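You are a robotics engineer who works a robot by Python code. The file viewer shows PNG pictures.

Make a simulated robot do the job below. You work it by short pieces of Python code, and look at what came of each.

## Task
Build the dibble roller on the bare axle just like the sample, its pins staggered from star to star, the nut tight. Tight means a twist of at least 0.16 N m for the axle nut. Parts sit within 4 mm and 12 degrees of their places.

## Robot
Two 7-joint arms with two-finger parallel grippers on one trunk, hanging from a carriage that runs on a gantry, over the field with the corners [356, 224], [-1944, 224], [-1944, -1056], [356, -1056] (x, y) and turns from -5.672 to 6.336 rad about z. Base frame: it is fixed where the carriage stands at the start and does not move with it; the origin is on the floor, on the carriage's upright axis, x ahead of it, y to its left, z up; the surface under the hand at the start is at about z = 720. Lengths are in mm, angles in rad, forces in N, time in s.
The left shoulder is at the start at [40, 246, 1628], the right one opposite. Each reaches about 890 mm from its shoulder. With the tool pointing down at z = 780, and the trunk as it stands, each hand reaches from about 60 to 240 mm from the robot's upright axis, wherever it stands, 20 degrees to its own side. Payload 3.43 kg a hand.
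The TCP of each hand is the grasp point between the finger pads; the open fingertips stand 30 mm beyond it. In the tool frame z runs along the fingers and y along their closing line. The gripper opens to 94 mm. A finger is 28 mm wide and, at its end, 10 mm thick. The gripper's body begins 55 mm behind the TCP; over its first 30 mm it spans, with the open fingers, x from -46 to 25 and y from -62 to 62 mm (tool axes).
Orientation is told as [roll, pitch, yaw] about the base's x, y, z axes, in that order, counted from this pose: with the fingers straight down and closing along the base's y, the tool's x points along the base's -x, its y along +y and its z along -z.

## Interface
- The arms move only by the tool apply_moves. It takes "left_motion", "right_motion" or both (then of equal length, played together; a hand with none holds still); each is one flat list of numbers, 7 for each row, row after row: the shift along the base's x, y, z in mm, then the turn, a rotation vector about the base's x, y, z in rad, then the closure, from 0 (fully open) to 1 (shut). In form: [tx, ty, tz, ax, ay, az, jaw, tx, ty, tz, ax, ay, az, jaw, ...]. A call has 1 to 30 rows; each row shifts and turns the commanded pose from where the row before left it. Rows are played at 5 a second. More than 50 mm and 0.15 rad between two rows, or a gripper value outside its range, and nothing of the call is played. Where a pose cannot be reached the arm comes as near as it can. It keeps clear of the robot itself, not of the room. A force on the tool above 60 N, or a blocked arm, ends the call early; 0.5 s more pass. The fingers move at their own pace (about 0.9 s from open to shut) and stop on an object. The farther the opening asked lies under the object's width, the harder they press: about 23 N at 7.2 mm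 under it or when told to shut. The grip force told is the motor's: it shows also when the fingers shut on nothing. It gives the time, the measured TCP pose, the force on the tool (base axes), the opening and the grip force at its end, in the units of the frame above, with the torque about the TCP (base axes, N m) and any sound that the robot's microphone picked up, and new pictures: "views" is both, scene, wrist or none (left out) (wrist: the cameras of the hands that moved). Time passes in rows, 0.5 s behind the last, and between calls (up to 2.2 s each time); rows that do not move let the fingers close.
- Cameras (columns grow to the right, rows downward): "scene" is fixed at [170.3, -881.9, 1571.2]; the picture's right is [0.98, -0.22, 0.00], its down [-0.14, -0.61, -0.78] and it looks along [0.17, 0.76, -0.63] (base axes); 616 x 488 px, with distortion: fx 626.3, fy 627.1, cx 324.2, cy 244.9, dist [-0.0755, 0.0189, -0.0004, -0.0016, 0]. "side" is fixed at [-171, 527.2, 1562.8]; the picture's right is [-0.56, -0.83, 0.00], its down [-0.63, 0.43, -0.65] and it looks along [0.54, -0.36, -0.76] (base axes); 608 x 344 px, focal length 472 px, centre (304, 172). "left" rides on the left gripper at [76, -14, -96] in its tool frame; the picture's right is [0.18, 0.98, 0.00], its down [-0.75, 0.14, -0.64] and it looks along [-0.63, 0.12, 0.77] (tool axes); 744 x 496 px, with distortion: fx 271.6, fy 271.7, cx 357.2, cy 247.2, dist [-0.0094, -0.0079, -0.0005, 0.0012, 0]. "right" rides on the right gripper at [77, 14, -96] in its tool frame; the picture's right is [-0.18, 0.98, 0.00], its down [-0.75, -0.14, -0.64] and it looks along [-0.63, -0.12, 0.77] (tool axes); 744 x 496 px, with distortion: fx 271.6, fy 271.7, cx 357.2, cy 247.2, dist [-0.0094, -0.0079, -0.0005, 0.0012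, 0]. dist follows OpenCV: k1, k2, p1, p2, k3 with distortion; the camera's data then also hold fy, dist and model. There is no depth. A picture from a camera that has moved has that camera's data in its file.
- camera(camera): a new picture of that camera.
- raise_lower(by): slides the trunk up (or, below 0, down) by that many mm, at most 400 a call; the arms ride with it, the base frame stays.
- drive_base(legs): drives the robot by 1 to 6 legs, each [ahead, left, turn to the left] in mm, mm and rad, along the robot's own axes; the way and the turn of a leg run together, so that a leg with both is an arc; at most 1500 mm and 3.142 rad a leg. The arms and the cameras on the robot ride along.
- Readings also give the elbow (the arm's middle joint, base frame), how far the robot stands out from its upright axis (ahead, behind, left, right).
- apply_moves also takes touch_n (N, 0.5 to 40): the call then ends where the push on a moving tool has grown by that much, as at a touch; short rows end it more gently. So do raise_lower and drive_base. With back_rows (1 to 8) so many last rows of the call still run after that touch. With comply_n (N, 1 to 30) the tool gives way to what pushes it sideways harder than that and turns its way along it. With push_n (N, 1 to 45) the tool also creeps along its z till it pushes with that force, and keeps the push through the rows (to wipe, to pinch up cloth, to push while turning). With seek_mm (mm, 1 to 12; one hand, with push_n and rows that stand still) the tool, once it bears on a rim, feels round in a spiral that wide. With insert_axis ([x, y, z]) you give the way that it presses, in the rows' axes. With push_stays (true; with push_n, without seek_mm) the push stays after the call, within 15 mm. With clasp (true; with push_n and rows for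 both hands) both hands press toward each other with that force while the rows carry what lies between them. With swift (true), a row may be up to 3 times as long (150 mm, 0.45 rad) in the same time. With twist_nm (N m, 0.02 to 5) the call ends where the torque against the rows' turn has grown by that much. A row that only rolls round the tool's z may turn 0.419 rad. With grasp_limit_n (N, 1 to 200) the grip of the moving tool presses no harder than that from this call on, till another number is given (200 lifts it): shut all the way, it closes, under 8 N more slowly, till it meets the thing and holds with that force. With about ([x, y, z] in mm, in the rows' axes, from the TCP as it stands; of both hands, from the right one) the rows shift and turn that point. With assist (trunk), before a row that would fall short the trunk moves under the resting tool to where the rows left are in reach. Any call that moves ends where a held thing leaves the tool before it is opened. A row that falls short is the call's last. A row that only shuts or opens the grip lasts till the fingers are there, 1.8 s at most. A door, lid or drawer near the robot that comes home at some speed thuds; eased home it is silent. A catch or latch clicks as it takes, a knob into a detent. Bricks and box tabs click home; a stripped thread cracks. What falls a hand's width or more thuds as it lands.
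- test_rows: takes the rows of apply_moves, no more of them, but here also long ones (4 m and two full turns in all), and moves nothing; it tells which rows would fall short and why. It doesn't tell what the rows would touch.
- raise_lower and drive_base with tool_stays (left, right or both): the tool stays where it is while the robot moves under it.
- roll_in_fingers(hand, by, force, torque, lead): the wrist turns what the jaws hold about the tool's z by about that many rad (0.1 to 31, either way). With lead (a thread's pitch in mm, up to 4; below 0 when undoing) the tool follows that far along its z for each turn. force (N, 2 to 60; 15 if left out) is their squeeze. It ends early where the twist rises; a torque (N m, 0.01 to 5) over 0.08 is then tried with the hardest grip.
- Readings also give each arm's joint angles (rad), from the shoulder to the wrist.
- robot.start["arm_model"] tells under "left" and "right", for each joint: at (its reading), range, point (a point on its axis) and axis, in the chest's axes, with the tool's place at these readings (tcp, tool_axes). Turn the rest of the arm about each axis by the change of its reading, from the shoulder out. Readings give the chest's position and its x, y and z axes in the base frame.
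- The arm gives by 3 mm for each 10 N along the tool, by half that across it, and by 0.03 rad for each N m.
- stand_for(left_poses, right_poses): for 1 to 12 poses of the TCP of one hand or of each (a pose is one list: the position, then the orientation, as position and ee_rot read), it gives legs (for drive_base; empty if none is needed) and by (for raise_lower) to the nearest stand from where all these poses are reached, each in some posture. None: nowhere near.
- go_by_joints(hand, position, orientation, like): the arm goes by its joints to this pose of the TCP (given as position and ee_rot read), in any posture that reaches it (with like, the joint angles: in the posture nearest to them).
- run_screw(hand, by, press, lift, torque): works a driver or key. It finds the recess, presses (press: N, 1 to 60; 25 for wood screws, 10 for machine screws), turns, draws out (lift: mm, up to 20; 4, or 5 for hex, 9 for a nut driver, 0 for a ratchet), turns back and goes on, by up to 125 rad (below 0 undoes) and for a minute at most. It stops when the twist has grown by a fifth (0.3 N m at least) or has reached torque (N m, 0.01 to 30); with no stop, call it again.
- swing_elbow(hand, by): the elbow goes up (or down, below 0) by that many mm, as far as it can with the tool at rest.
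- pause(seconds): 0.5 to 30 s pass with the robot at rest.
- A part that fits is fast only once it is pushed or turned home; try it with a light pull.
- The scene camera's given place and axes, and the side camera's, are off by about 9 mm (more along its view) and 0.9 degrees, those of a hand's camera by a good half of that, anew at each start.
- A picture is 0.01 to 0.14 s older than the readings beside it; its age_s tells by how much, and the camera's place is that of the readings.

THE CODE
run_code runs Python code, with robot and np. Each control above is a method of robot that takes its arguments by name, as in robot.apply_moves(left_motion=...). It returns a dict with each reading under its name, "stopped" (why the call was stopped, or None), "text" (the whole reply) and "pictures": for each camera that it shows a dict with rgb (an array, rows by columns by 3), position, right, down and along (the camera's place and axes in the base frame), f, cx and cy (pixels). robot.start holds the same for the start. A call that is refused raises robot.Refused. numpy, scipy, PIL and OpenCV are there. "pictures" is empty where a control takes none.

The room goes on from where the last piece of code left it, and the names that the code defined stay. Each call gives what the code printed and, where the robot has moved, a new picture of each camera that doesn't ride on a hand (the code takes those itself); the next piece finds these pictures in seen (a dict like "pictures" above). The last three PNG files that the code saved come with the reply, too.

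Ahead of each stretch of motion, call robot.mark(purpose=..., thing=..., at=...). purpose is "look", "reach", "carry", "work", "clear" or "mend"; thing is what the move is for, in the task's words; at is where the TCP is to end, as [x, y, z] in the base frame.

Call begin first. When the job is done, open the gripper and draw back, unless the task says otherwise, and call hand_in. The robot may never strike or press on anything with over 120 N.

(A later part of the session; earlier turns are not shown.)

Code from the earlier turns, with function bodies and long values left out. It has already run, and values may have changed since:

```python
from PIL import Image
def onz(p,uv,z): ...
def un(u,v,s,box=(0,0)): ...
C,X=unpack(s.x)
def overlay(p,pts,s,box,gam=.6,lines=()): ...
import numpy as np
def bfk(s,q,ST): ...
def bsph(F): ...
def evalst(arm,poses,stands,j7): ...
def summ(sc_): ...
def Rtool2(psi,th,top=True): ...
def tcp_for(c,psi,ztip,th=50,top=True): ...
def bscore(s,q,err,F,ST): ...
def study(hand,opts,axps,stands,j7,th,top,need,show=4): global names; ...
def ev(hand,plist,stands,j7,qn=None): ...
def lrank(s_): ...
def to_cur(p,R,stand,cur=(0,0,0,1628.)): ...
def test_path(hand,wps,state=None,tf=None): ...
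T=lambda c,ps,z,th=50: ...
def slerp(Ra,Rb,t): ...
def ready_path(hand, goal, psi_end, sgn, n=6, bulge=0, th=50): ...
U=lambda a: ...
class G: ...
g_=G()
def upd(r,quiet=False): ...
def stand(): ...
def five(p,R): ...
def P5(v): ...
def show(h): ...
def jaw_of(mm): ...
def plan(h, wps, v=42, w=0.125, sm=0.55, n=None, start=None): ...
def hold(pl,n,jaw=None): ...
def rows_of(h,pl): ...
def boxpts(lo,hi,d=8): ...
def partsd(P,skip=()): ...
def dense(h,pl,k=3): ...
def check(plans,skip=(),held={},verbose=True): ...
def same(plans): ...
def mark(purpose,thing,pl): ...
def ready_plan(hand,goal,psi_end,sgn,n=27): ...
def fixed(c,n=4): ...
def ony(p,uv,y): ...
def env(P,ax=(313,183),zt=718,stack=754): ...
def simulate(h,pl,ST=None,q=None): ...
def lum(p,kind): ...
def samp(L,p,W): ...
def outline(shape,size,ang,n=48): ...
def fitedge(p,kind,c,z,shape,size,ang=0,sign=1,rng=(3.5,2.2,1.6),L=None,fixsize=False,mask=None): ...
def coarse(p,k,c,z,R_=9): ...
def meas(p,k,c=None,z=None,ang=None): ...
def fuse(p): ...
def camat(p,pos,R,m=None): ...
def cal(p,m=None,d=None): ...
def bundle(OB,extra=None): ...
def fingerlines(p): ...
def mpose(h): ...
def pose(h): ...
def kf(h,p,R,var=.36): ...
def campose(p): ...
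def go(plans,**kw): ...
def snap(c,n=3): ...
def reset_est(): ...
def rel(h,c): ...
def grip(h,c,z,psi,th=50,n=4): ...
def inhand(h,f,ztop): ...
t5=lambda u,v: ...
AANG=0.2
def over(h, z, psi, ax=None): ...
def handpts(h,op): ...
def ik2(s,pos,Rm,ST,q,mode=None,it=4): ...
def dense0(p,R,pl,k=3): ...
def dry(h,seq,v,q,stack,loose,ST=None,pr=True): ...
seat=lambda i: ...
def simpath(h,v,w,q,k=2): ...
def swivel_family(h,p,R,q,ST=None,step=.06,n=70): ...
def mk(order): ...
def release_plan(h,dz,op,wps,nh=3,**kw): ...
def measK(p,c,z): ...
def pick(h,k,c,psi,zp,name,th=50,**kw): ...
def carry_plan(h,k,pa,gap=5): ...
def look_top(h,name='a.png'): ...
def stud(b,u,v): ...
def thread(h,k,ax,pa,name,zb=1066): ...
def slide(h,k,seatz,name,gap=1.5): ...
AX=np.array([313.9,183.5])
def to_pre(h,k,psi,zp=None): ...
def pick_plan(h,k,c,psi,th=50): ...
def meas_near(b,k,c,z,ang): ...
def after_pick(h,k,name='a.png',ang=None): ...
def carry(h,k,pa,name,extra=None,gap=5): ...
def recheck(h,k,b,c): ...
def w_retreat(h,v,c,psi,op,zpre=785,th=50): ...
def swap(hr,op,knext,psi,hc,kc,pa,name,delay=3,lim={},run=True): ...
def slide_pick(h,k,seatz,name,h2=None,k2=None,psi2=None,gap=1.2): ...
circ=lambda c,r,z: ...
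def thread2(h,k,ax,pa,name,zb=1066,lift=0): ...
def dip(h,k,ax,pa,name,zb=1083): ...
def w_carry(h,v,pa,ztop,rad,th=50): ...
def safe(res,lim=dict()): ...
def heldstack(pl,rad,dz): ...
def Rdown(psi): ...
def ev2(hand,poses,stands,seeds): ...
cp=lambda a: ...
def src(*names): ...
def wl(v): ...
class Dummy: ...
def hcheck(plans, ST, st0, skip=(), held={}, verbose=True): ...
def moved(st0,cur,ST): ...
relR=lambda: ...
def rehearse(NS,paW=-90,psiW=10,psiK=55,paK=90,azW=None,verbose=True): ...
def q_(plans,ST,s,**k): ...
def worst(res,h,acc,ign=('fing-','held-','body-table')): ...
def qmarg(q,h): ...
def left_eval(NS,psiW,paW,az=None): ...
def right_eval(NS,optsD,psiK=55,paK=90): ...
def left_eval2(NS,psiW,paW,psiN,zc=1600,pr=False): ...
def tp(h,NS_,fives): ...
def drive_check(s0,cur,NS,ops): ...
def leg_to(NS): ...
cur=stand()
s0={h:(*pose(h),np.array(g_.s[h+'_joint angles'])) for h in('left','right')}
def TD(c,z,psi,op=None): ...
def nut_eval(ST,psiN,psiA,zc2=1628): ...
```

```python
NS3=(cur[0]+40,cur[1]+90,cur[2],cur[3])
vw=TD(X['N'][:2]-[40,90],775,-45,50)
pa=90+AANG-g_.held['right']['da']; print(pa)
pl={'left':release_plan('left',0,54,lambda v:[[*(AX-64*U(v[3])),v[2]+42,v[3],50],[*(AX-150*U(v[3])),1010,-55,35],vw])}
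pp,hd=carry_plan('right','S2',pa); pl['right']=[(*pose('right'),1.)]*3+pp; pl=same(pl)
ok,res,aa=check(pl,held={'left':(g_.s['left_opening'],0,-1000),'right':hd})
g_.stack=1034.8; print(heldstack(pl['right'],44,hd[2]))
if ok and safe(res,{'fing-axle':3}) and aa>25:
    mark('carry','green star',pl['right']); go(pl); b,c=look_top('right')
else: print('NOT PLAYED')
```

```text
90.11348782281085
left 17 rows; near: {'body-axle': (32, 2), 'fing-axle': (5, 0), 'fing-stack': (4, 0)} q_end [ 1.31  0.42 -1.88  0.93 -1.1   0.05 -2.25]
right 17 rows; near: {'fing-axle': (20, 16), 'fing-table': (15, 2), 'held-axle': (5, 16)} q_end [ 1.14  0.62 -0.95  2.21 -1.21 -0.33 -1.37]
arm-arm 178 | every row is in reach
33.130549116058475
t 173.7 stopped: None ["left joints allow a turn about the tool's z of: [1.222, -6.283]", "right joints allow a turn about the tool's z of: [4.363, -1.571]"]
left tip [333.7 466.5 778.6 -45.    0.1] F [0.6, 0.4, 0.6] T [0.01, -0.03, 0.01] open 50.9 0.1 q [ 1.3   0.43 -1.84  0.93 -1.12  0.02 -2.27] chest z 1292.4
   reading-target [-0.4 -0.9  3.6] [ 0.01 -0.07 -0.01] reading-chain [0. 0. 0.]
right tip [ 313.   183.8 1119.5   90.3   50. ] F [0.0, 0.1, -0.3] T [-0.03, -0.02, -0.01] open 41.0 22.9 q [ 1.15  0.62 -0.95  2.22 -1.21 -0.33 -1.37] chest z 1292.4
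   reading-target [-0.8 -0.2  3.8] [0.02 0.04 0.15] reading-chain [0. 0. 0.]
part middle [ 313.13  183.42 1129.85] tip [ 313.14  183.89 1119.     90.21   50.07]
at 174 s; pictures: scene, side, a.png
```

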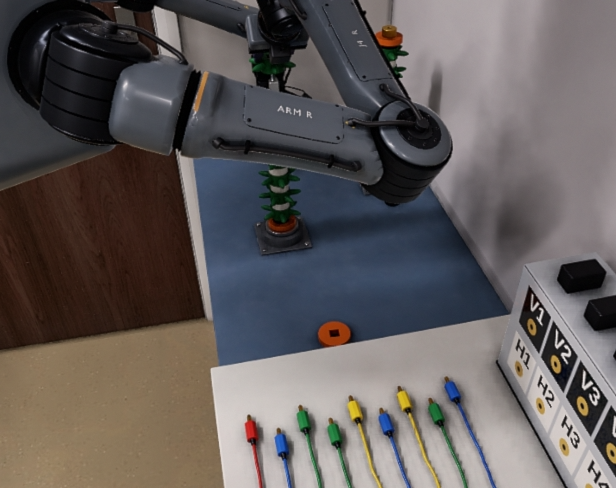

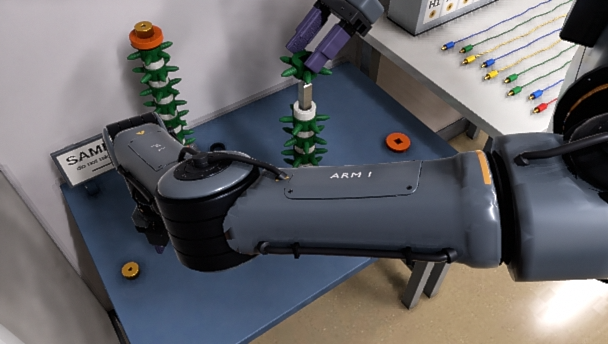

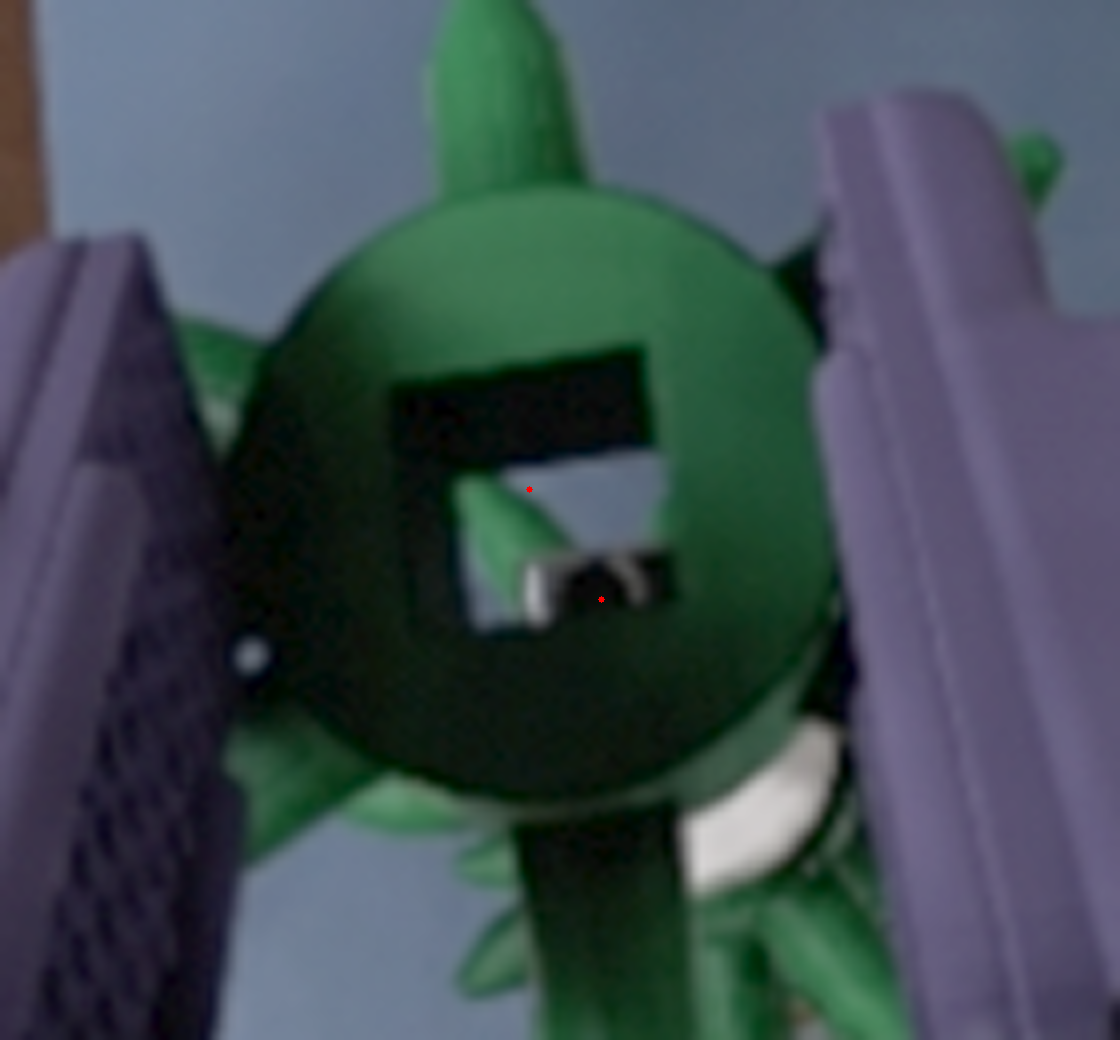

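```python
a=stud(b,594,598); d=a-c[:2]; print(d)
ax=AX+.5*d
b,c=dip('right','S2',ax,pa,'green star',zb=1086)
```

```text
axle seen at [313.31 183.65]
[0.18 0.23]
t 174.9 stopped: None ["right joints allow a turn about the tool's z of: [4.363, -1.571]"]
right tip [ 313.7  182.4 1097.9   90.3   50. ] F [0.7, -0.5, -1.2] T [0.0, 0.0, -0.04] open 41.0 23.2 q [ 1.1   0.64 -0.96  2.22 -1.17 -0.36 -1.43] chest z 1292.4
   reading-target [-0.2 -1.7 -3.5] [ 0.02 -0.04  0.17] reading-chain [0. 0. 0.]
part middle [ 314.19  182.56 1109.04] tip [ 314.2   183.02 1098.19   90.2    50.04]
at 175 s; pictures: scene, side, a.png
```

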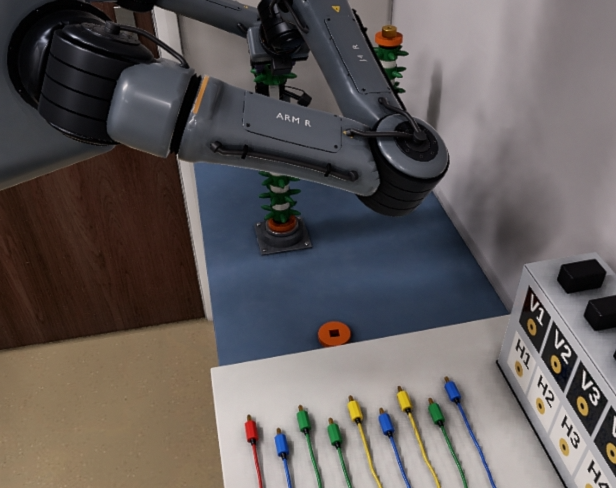

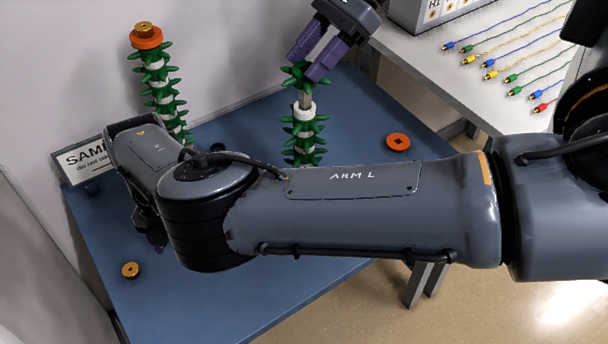

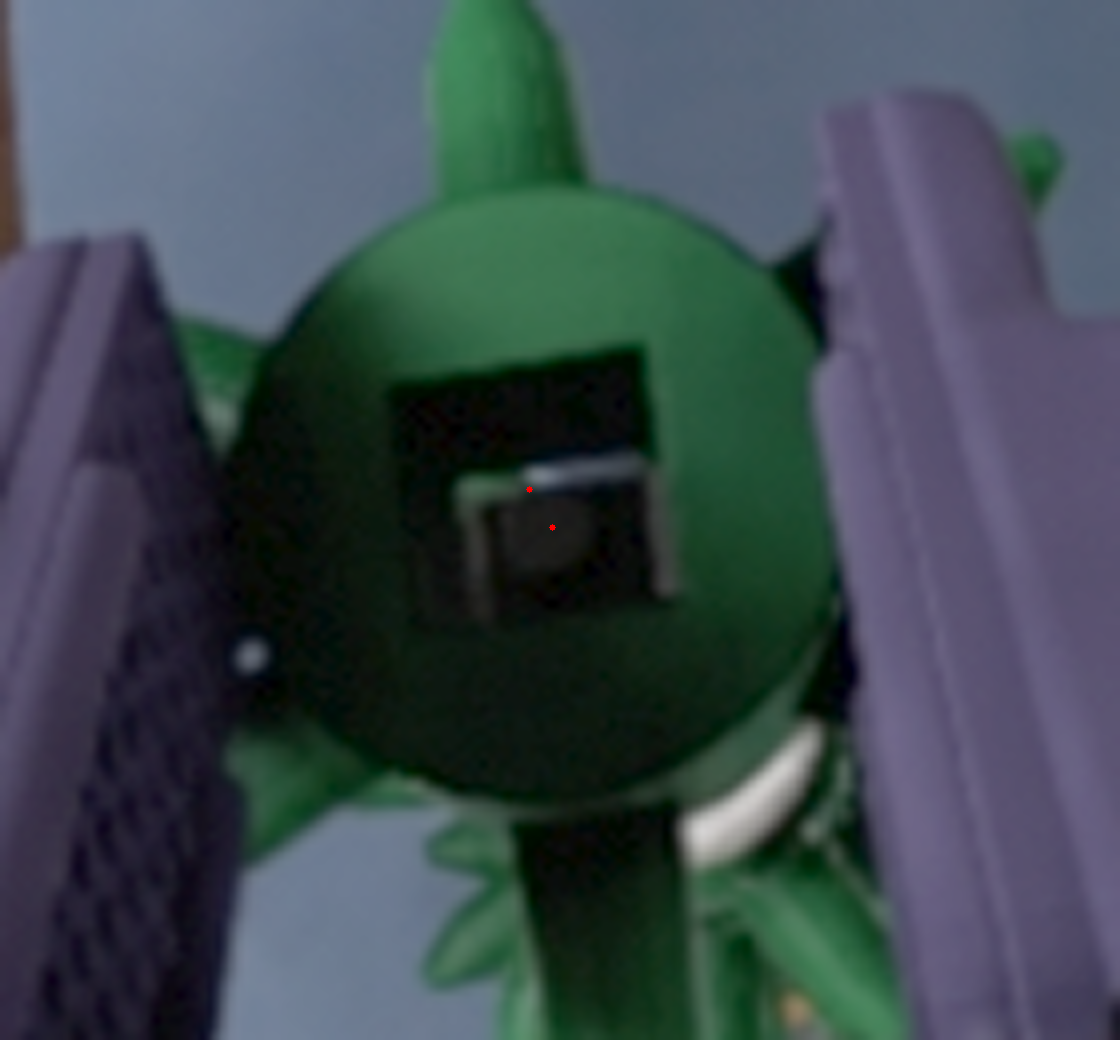

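```python
a=stud(b,547,529); d=a-c[:2]; print(d)
ax=ax+.8*d
okk=thread2('right','S2',ax,pa,'green star',zb=1066); print(okk)
if okk: okk=slide_pick('right','S2',1034.8,'green star',gap=2)
else: b,c=look_top('right')
```

```text
axle seen at [313.53 183.42]
[-0.66  0.86]
t 176.3 stopped: None ["right joints allow a turn about the tool's z of: [4.538, -1.571]"]
right tip [ 313.9  184.8 1081.6   90.2   50. ] F [-0.1, -1.5, -0.4] T [-0.11, 0.01, -0.04] open 41.0 23.2 q [ 1.06  0.64 -0.98  2.2  -1.14 -0.39 -1.47] chest z 1292.4
   reading-target [1.2 0.  0.6] [-0.04  0.04  0.15] reading-chain [1.6 0.6 0.9]
True
right 2 rows; near: {'fing-axle': (9, 0), 'fing-stack': (17, 1)} q_end [ 0.99  0.65 -1.01  2.19 -1.07 -0.43 -1.57]
arm-arm 168 | every row is in reach
t 177.1 stopped: None ["right joints allow a turn about the tool's z of: [4.538, -1.396]"]
right tip [ 313.8  184.8 1052.    90.2   50. ] F [0.2, -2.3, 0.5] T [-0.06, 0.0, -0.02] open 41.0 22.9 q [ 0.99  0.65 -1.01  2.19 -1.06 -0.43 -1.57] chest z 1292.4
   reading-target [-0.4  0.2 -0.7] [-0.02 -0.04  0.01] reading-chain [ 0.5  0.8 -0.1]
part bottom at 1036.6
at 177 s; pictures: scene, side, a.png
```

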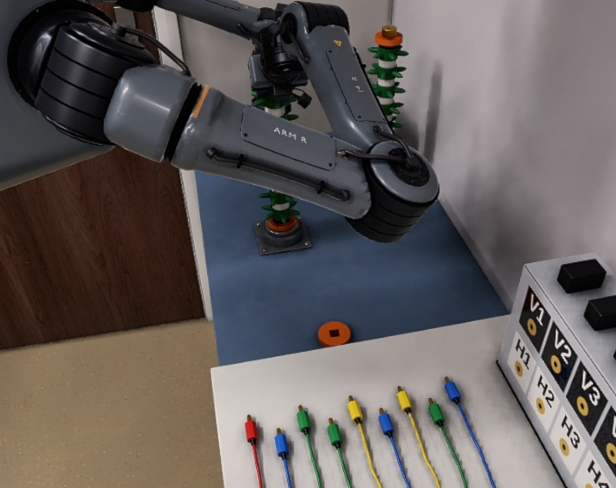

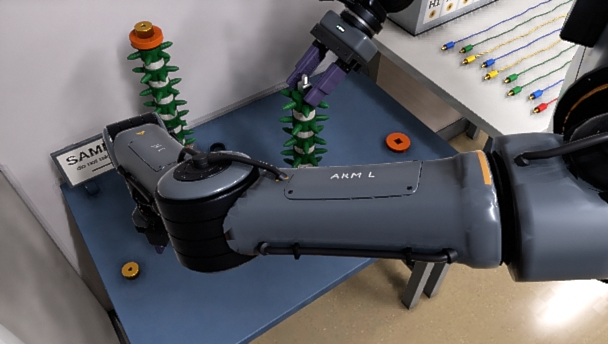

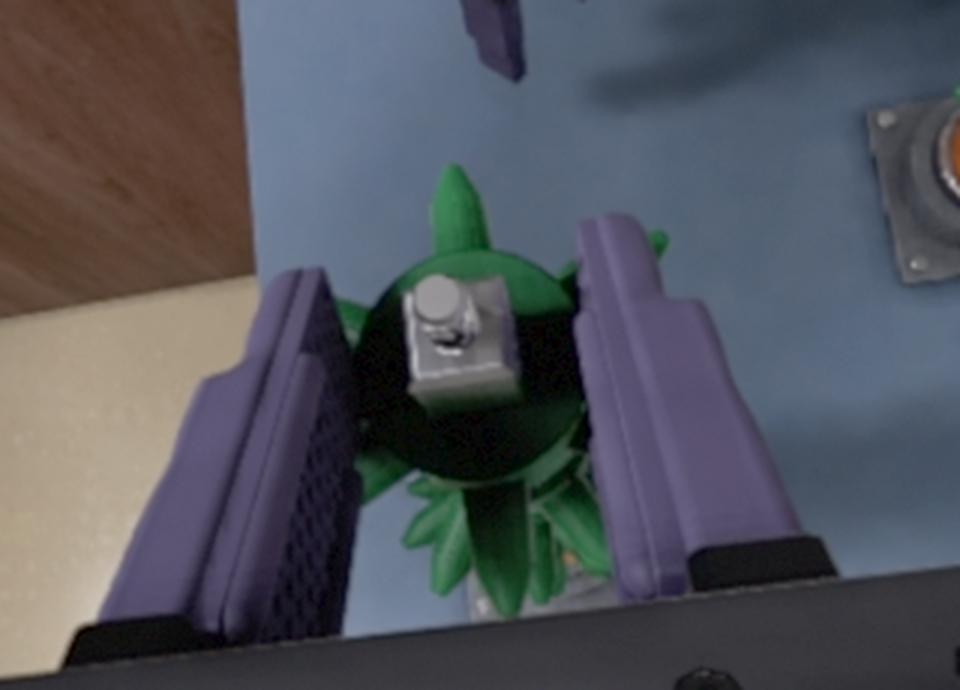

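```python
psiK=55
pl={'right':release_plan('right',0,62,to_pre('right','K2',psiK))}
ok,res,aa=check(pl,skip=['K2'],held={'right':(41,0,-1000)})
g_.stack=1061
if ok and safe(res,{'fing-axle':3,'fing-sample':10}) and aa>25:
    mark('reach','black ring',pl['right']); go(pl); b=snap('right')
    f=measK(b,X['K2'][:2],X['K2'][2]); print(f['c']-X['K2'][:2])
    Image.fromarray(overlay(b,np.c_[f['E'],np.full(len(f['E']),X['K2'][2])],3,(200,60,520,330),.55)).save('a.png')
else: print('NOT PLAYED')
```

```text
right 18 rows; near: {'fing-axle': (9, 0), 'fing-stack': (17, 0), 'fing-sample': (13, 17), 'fing-table': (31, 17)} q_end [ 0.82  0.15 -1.19  0.73 -0.21 -0.23 -2.2 ]
arm-arm 154 | every row is in reach
t 182.1 stopped: None ["right joints allow a turn about the tool's z of: [3.142, -2.094]"]
right tip [585.2 252.3 751.7  55.   50. ] F [0.5, -0.1, -0.1] T [0.02, -0.01, -0.03] open 53.5 0.0 q [ 0.83  0.16 -1.2   0.74 -0.22 -0.23 -2.18] chest z 1292.4
   reading-target [0.8 0.7 1.2] [0.17 0.01 0.11] reading-chain [1.4 1.8 1.6]
K inner [584.41 251.23] 24.8 38 outer [585.37 250.98] 38.9 26
[-0.47 -0.77]
at 182 s; pictures: scene, side, a.png
```

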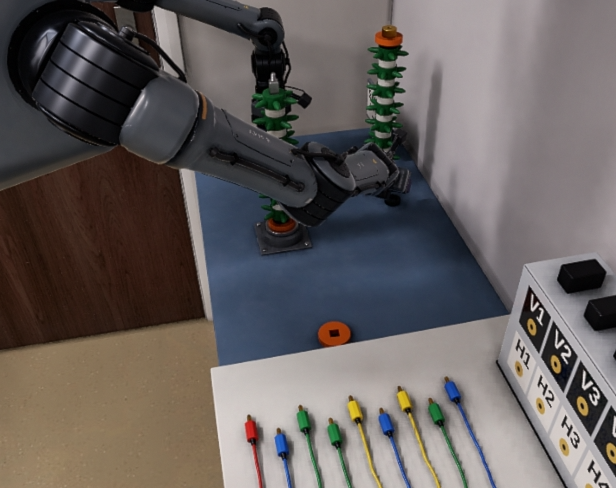

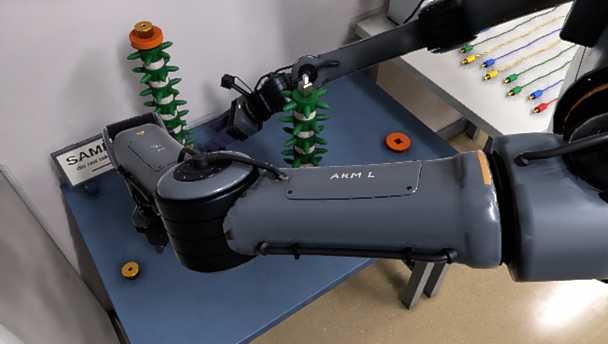

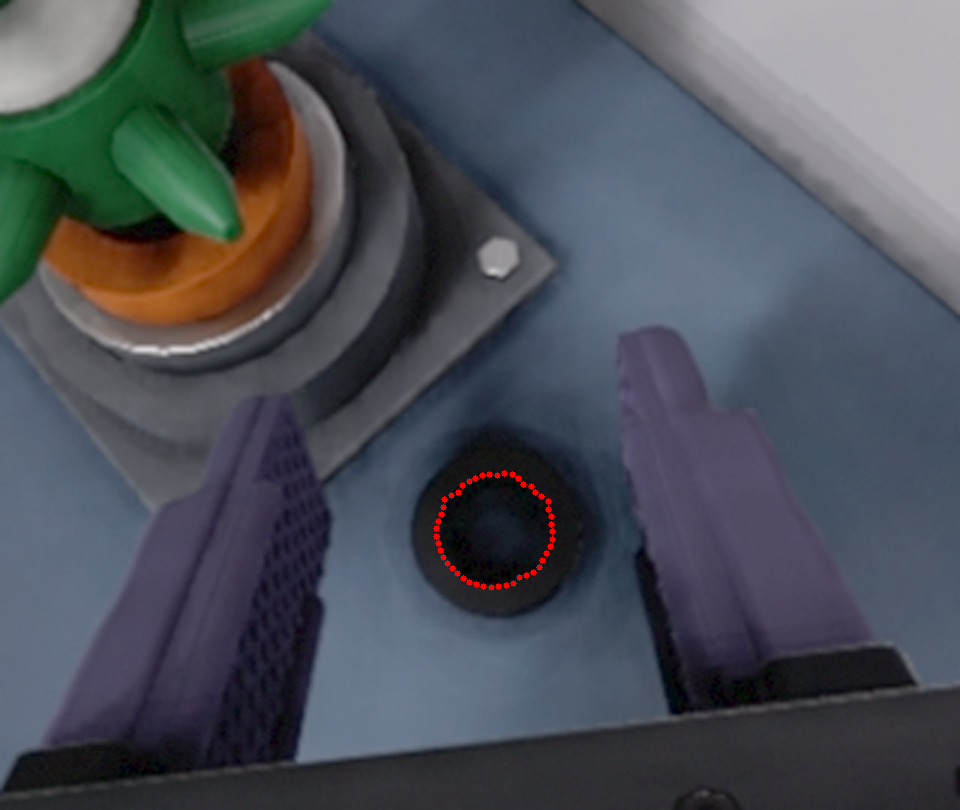

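```python
print('plate corner',onz(b,[un(555,265,3,(200,60))],725)[0], onz(b,[un(335,470,3,(200,60))],725)[0])
cK=np.array([584.8,251.3])
pl={'right':pick_plan('right','K2',cK,psiK)}
ok,res,aa=check(pl,skip=['K2'],held={'right':(36,0,-1000)}); assert ok
mark('reach','black ring',pl['right']); go(pl)
b=snap('right'); f=measK(b,cK,X['K2'][2]); print(rel('right',f['c']))
Image.fromarray(overlay(b,np.c_[f['E'],np.full(len(f['E']),X['K2'][2])],6,(280,150,440,300),.45)).save('a.png')
```

```text
plate corner [636.19 288.11 725.  ] [567.42 287.34 725.  ]
right 6 rows; near: {'body-table': (33, 2), 'fing-sample': (13, 0), 'fing-table': (1, 2)} q_end [ 0.83  0.06 -1.22  0.52 -0.17 -0.11 -2.21]
arm-arm 170 | every row is in reach
t 185.1 stopped: None ["right joints allow a turn about the tool's z of: [3.491, -2.094]"]
right tip [584.5 250.7 721.7  54.9  49.9] F [0.0, -0.1, 0.2] T [-0.03, -0.02, 0.0] open 33.1 23.2 q [ 0.83  0.07 -1.22  0.55 -0.17 -0.13 -2.2 ] chest z 1292.4
   reading-target [-0.4 -1.3  1.8] [-0.22  0.15 -0.25] reading-chain [0.3 0.1 3.2]
K inner [585.84 249.23] 25.8 16 outer [583.73 249.85] 37.9 23
[-0.16 -1.91]
at 185 s; pictures: scene, side, a.png
```

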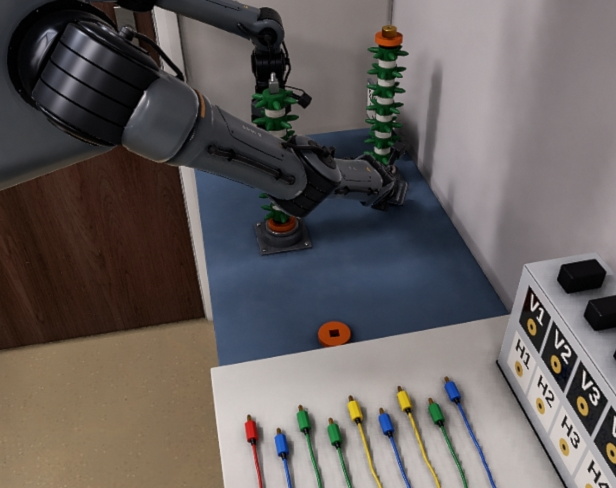

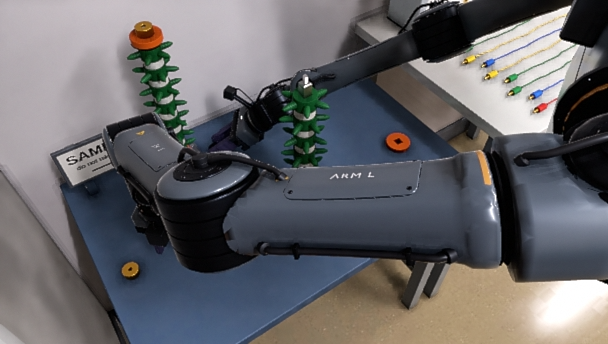

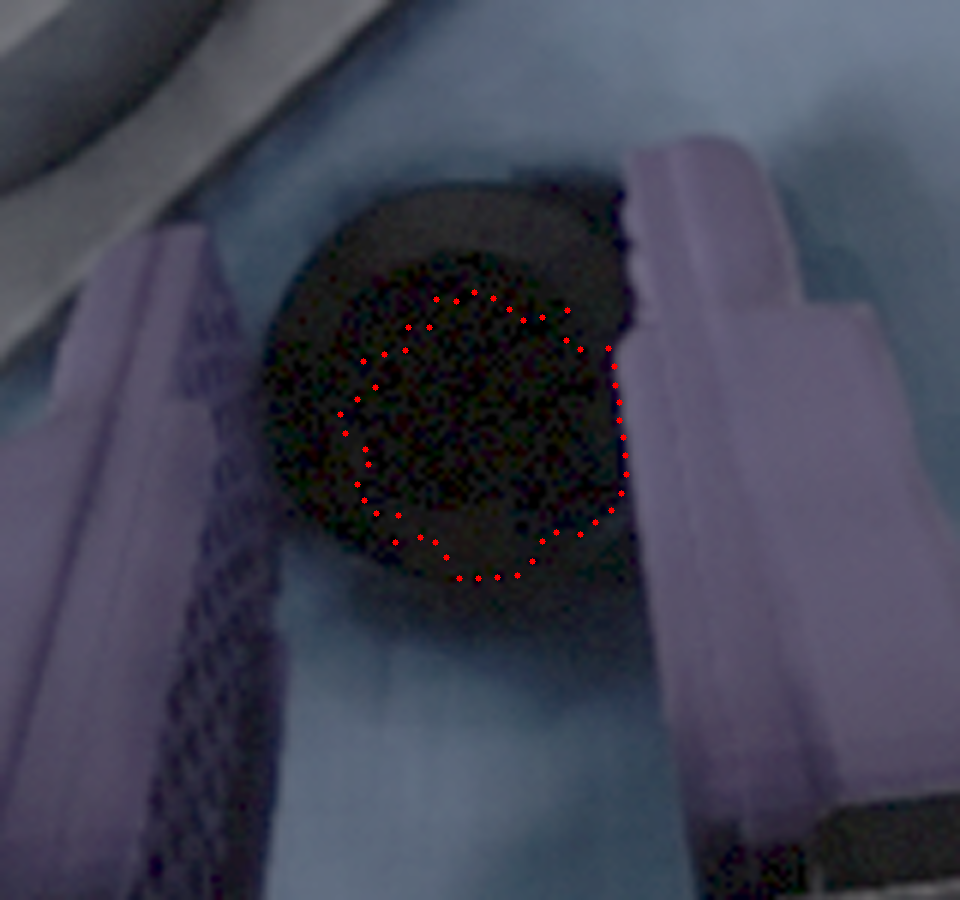

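```python
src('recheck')
cc=onz(b,[un(466,385,6,(280,150))],X['K2'][2])[0][:2]; print(cc,rel('right',cc))
inhand('right',dict(c=cc,ang=0),X['K2'][2]); g_.loose.remove('K2')
paK=90
pp,hd=carry_plan('right','K2',paK); print(heldstack(pp,19,hd[2]))
ok,res,aa=check({'right':pp},held={'right':hd})
if ok and safe(res,{'fing-axle':3,'fing-sample':10}) and aa>25:
    mark('carry','black ring',pp); go({'right':pp}); b,c=look_top('right')
else: print('NOT PLAYED')
```

```text
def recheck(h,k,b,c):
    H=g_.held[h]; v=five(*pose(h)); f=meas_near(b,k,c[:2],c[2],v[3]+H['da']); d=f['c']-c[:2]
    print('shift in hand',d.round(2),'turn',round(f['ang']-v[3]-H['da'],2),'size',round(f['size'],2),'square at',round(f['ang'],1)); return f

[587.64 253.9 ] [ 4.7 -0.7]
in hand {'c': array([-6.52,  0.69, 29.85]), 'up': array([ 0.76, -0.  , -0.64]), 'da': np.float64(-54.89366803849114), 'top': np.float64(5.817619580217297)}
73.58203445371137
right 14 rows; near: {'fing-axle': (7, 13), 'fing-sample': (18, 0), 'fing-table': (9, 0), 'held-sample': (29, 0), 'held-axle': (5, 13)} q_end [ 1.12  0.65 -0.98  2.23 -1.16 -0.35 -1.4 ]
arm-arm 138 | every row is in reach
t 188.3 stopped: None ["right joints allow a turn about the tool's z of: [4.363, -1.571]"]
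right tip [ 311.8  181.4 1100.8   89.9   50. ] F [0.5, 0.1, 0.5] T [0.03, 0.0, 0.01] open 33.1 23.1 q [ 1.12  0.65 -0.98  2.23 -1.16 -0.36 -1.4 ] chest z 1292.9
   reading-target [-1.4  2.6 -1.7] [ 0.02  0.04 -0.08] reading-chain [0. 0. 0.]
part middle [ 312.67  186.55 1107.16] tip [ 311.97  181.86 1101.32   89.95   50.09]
at 188 s; pictures: scene, side, a.png
```

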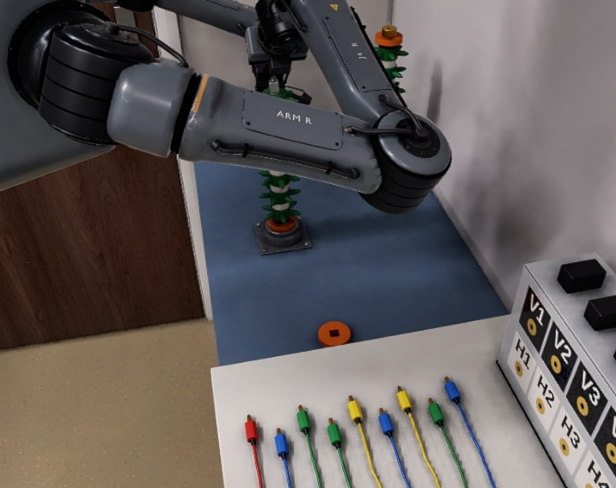

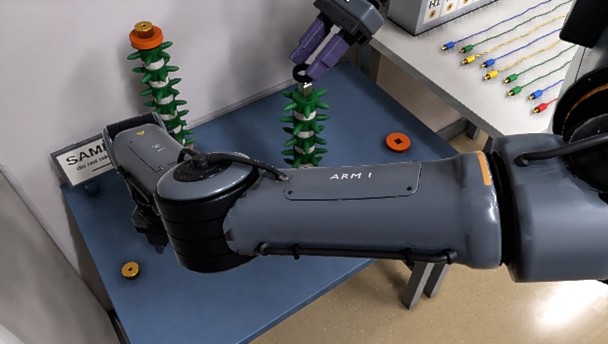

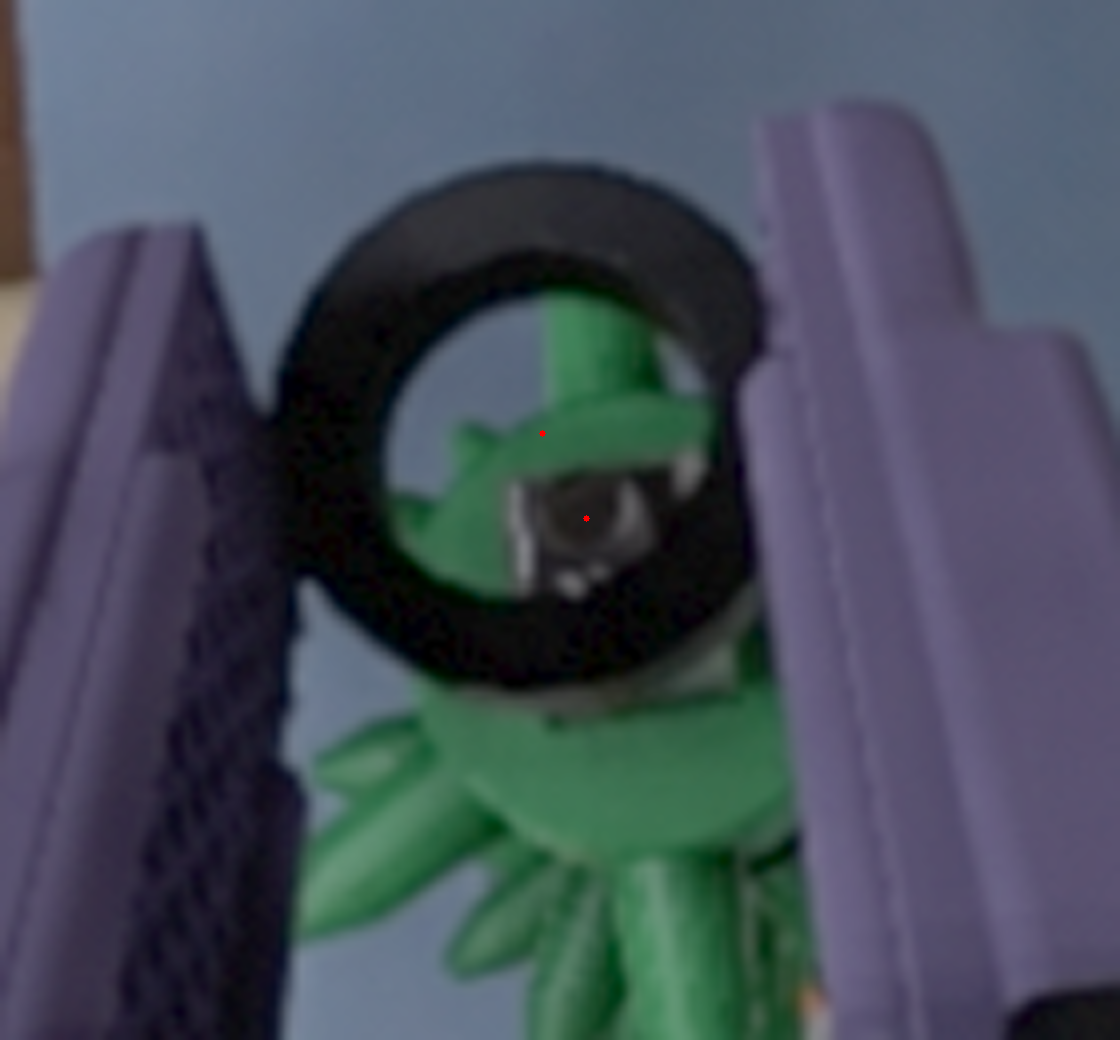

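```python
box=(290,160,430,290)
def ringlines(c,up,ro=18.8,ri=11.9,h=8):
    up=up/np.linalg.norm(up); e1=np.cross([0,1,0],up); e1/=np.linalg.norm(e1); e2=np.cross(up,e1); t=np.linspace(0,2*np.pi,73)[:,None]
    return [c-up*dz+r*(np.cos(t)*e1+np.sin(t)*e2) for r in(ro,ri) for dz in(0,h)]
im=overlay(b,[],8,box,.45,lines=ringlines(c,np.array([0,0,1.])))
Image.fromarray(im).save('a.png')
sd_=fixed('side'); sc_=fixed('scene')
Image.fromarray(overlay(sd_,[],12,(275,45,340,105),.6,lines=ringlines(c,np.array([0,0,1.]))[:2])).save('b.png')
```

```text
at 188 s; pictures: a.png, b.png
```

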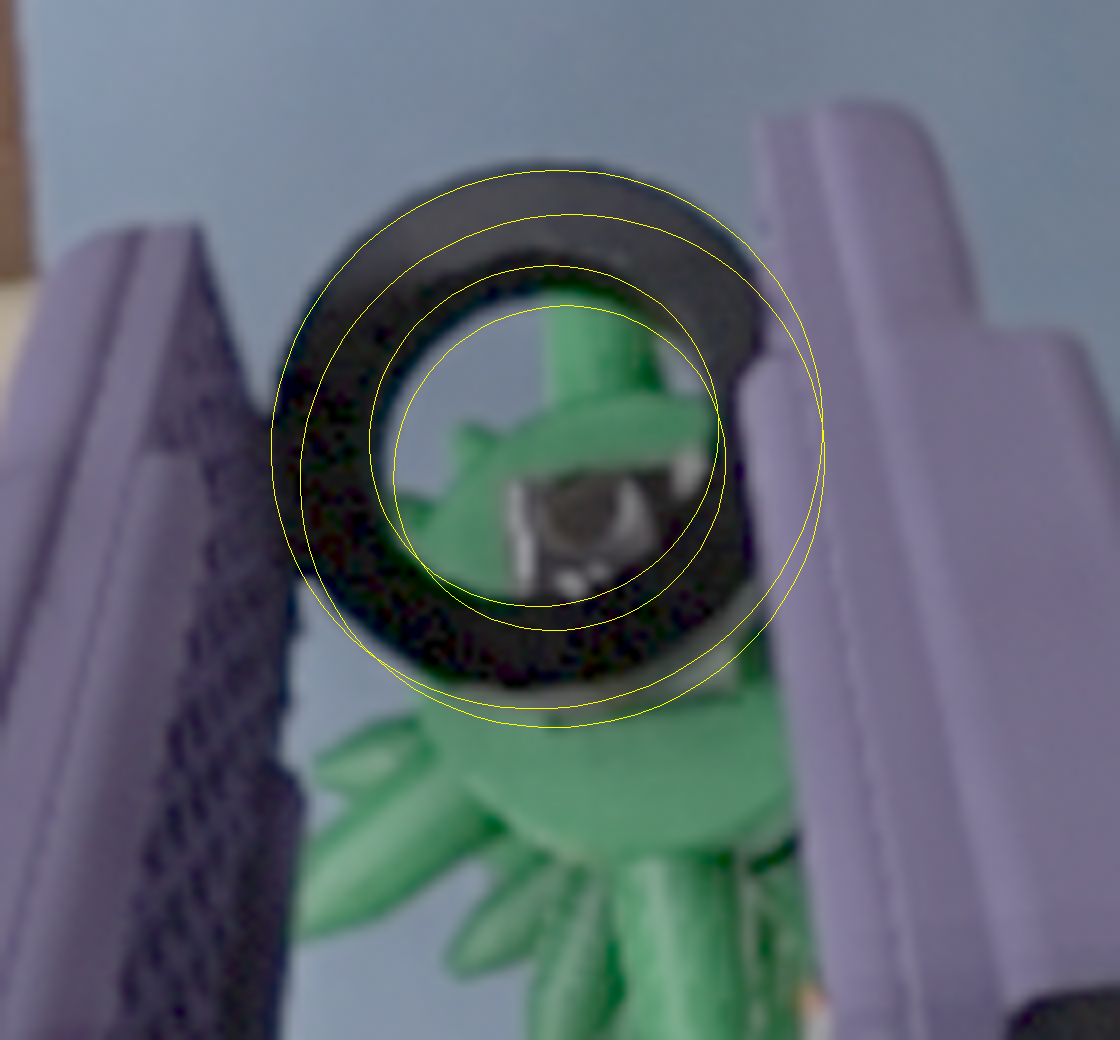

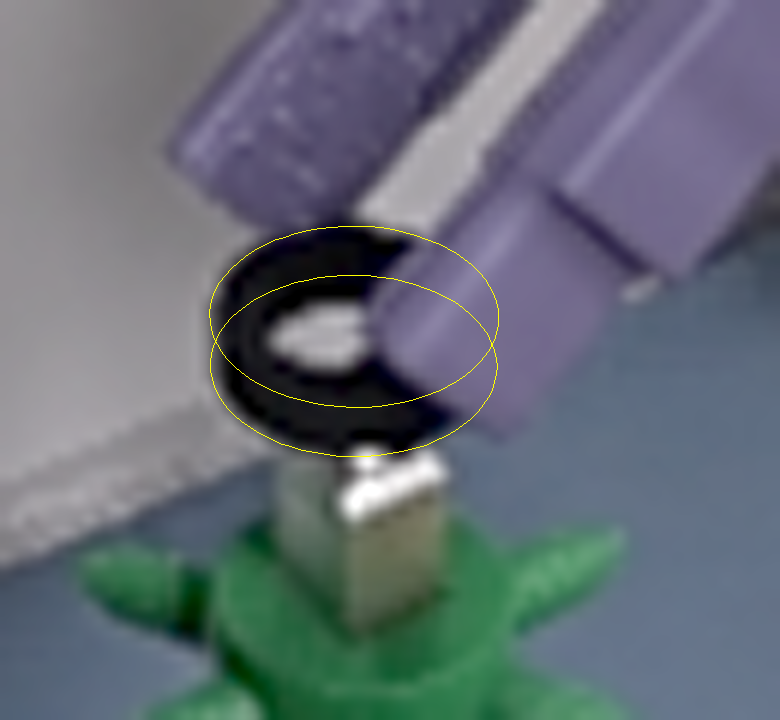

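```python
pos,R=pose('right'); c2=c+np.array([-.45,.8,0]); g_.held['right']['c']=R.T@(c2-pos)
a=stud(b,580,512); ax=(a+AX)/2
b,c=dip('right','K2',ax,paK,'black ring',zb=1085)
Image.fromarray(overlay(b,[[*AX,1095.3]],8,box,.45,lines=ringlines(c,np.array([0,0,1.]),ro=18.2))).save('a.png')
```

```text
axle seen at [313.5 184. ]
t 189.6 stopped: None ["right joints allow a turn about the tool's z of: [4.538, -1.571]"]
right tip [ 313.8  177.9 1086.8   90.    50.1] F [-0.1, -0.5, 0.3] T [0.0, -0.02, 0.04] open 33.1 23.0 q [ 1.08  0.67 -0.98  2.23 -1.13 -0.37 -1.45] chest z 1292.9
   reading-target [ 1. -1. -1.] [0.19 0.07 0.08] reading-chain [ 1.2 -0.5 -0.5]
part middle [ 314.13  183.41 1092.58] tip [ 313.89  177.93 1086.75   90.     50.11]
at 190 s; pictures: scene, side, a.png
```

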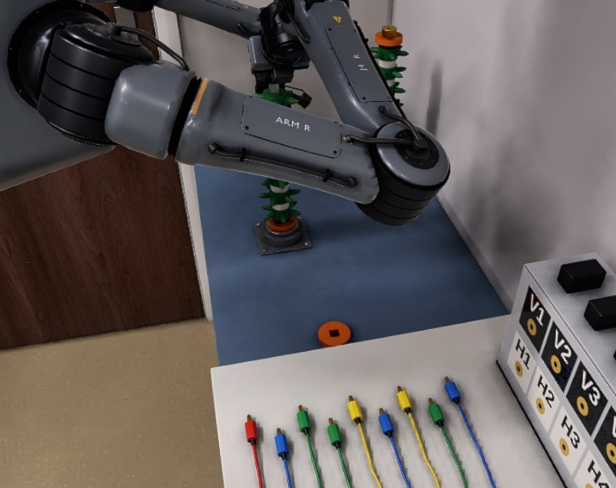

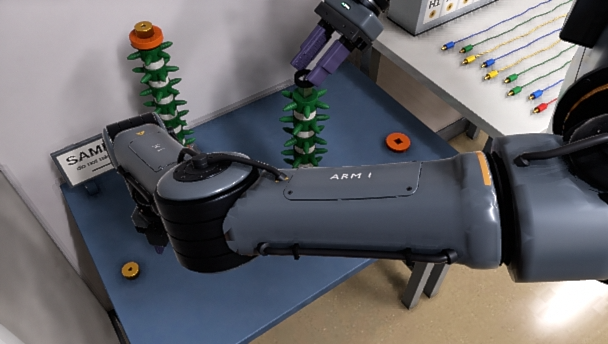

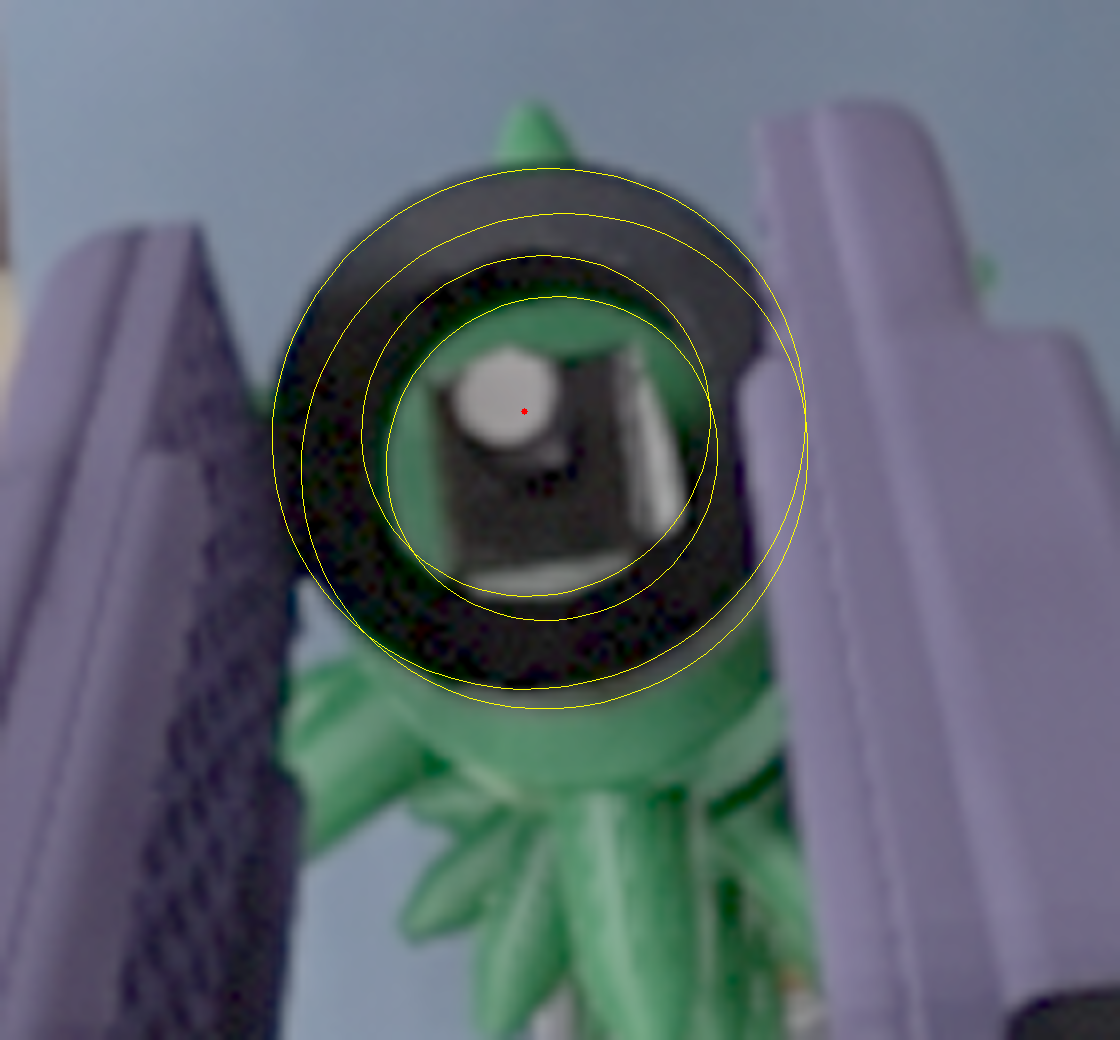

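```python
a=stud(b,507,397); d=a-c[:2]; print(d)
ax=ax+.8*d
okk=thread2('right','K2',ax,paK,'black ring',zb=1063); print(okk)
b,c=look_top('right'); print('bottom',c[2]-8)
```

```text
axle seen at [312.88 184.62]
[-1.25  1.21]
t 191.2 stopped: None ["right joints allow a turn about the tool's z of: [4.538, -1.571]"]
right tip [ 314.8  178.4 1067.2   90.    49.8] F [-0.7, 0.9, 0.0] T [0.01, 0.0, 0.04] open 33.1 22.8 q [ 1.03  0.67 -1.01  2.22 -1.09 -0.4  -1.51] chest z 1292.9
   reading-target [ 2.2 -0.7  2.1] [-0.21 -0.11 -0.03] reading-chain [0. 0. 0.]
True
part middle [ 314.42  183.65 1072.27] tip [ 314.2   178.14 1066.46   89.99   49.82]
bottom 1064.2686678085079
at 191 s; pictures: scene, side, a.png
```

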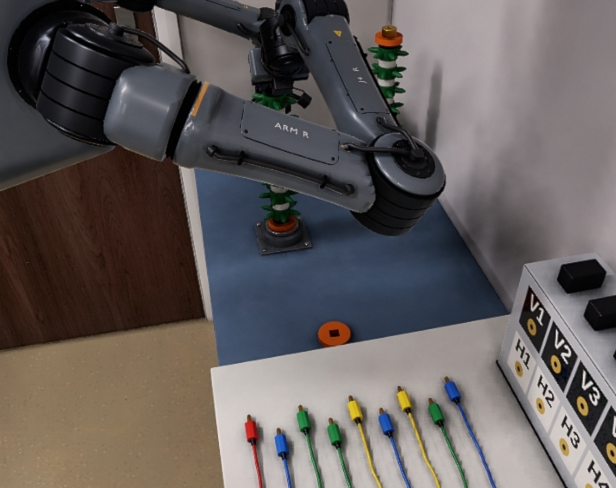

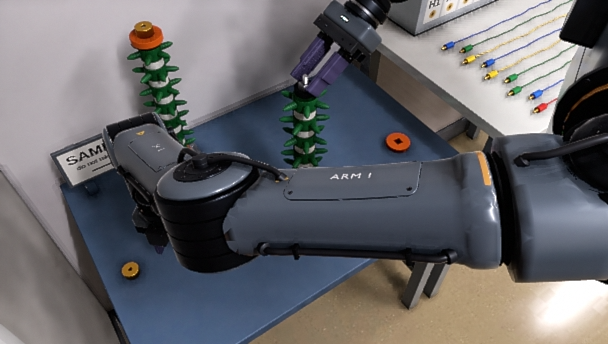

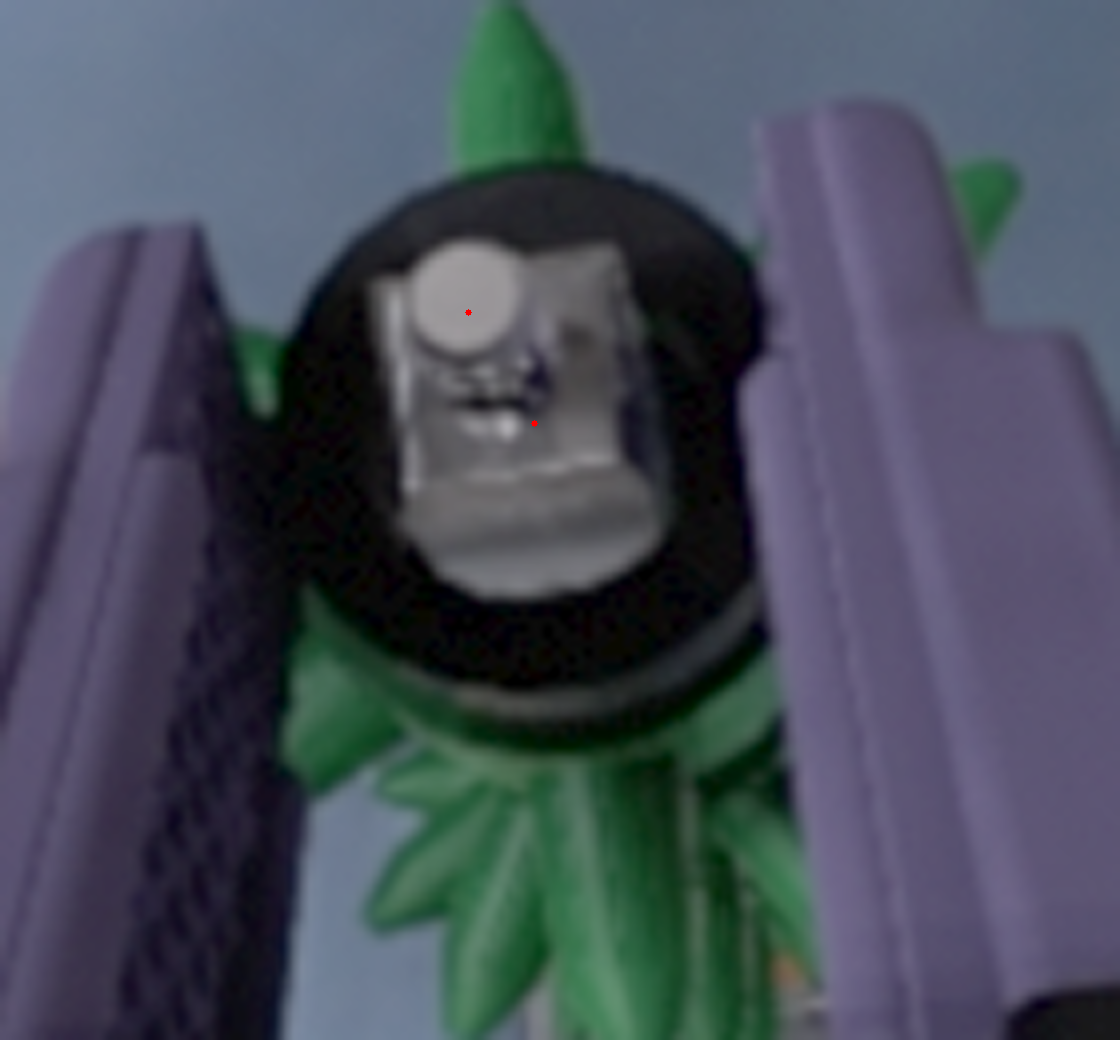

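```python
cD=X['D2'][:2]; psiD=85; thD=20
tipD=cD-7*U(psiD)
pl={'right':release_plan('right',-2,54,lambda v:[[*(AX-64*U(90)),1103,90,50,54],[*(AX-150*U(90)),1040,88,38,76],[*tipD,805,psiD,thD,76],[*tipD,754,psiD,thD,76]])}
ok,res,aa=check(pl,skip=['D2'],held={'right':(34,0,-1000)})
if ok and safe(res,{'fing-axle':3,'fing-stack':1}) and aa>25:
    mark('reach','orange disc',pl['right']); go(pl); g_.stack=1069; b=snap('right')
    f=meas_near(b,'D2',cD,X['D2'][2],-5); print((f['c']-cD).round(1),f['ang'],f['size'],f['n'])
    Image.fromarray(overlay(b,np.c_[f['E'],np.full(len(f['E']),X['D2'][2])],3,(200,60,520,330),.7)).save('a.png')
else: print('NOT PLAYED')
```

```text
right 18 rows; near: {'fing-axle': (5, 0), 'fing-stack': (3, 0), 'fing-table': (34, 17)} q_end [ 0.5   1.19 -1.21  1.98 -0.72 -0.38 -2.2 ]
arm-arm 176 | every row is in reach
t 196.2 stopped: None ["right joints allow a turn about the tool's z of: [5.411, -0.873]"]
right tip [ 354.  -133.   755.2   85.    20.1] F [-0.3, 0.9, 0.3] T [0.03, -0.04, 0.03] open 76.6 0.0 q [ 0.46  1.19 -1.17  1.99 -0.73 -0.39 -2.2 ] chest z 1292.9
   reading-target [-0.5 -0.   2.6] [ 0.17 -0.01  0.06] reading-chain [-1.1 -0.3  1.8]
[ 0. -0.] -4.886835936739538 16.937477191364195 48
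at 196 s; pictures: scene, side, a.png
```

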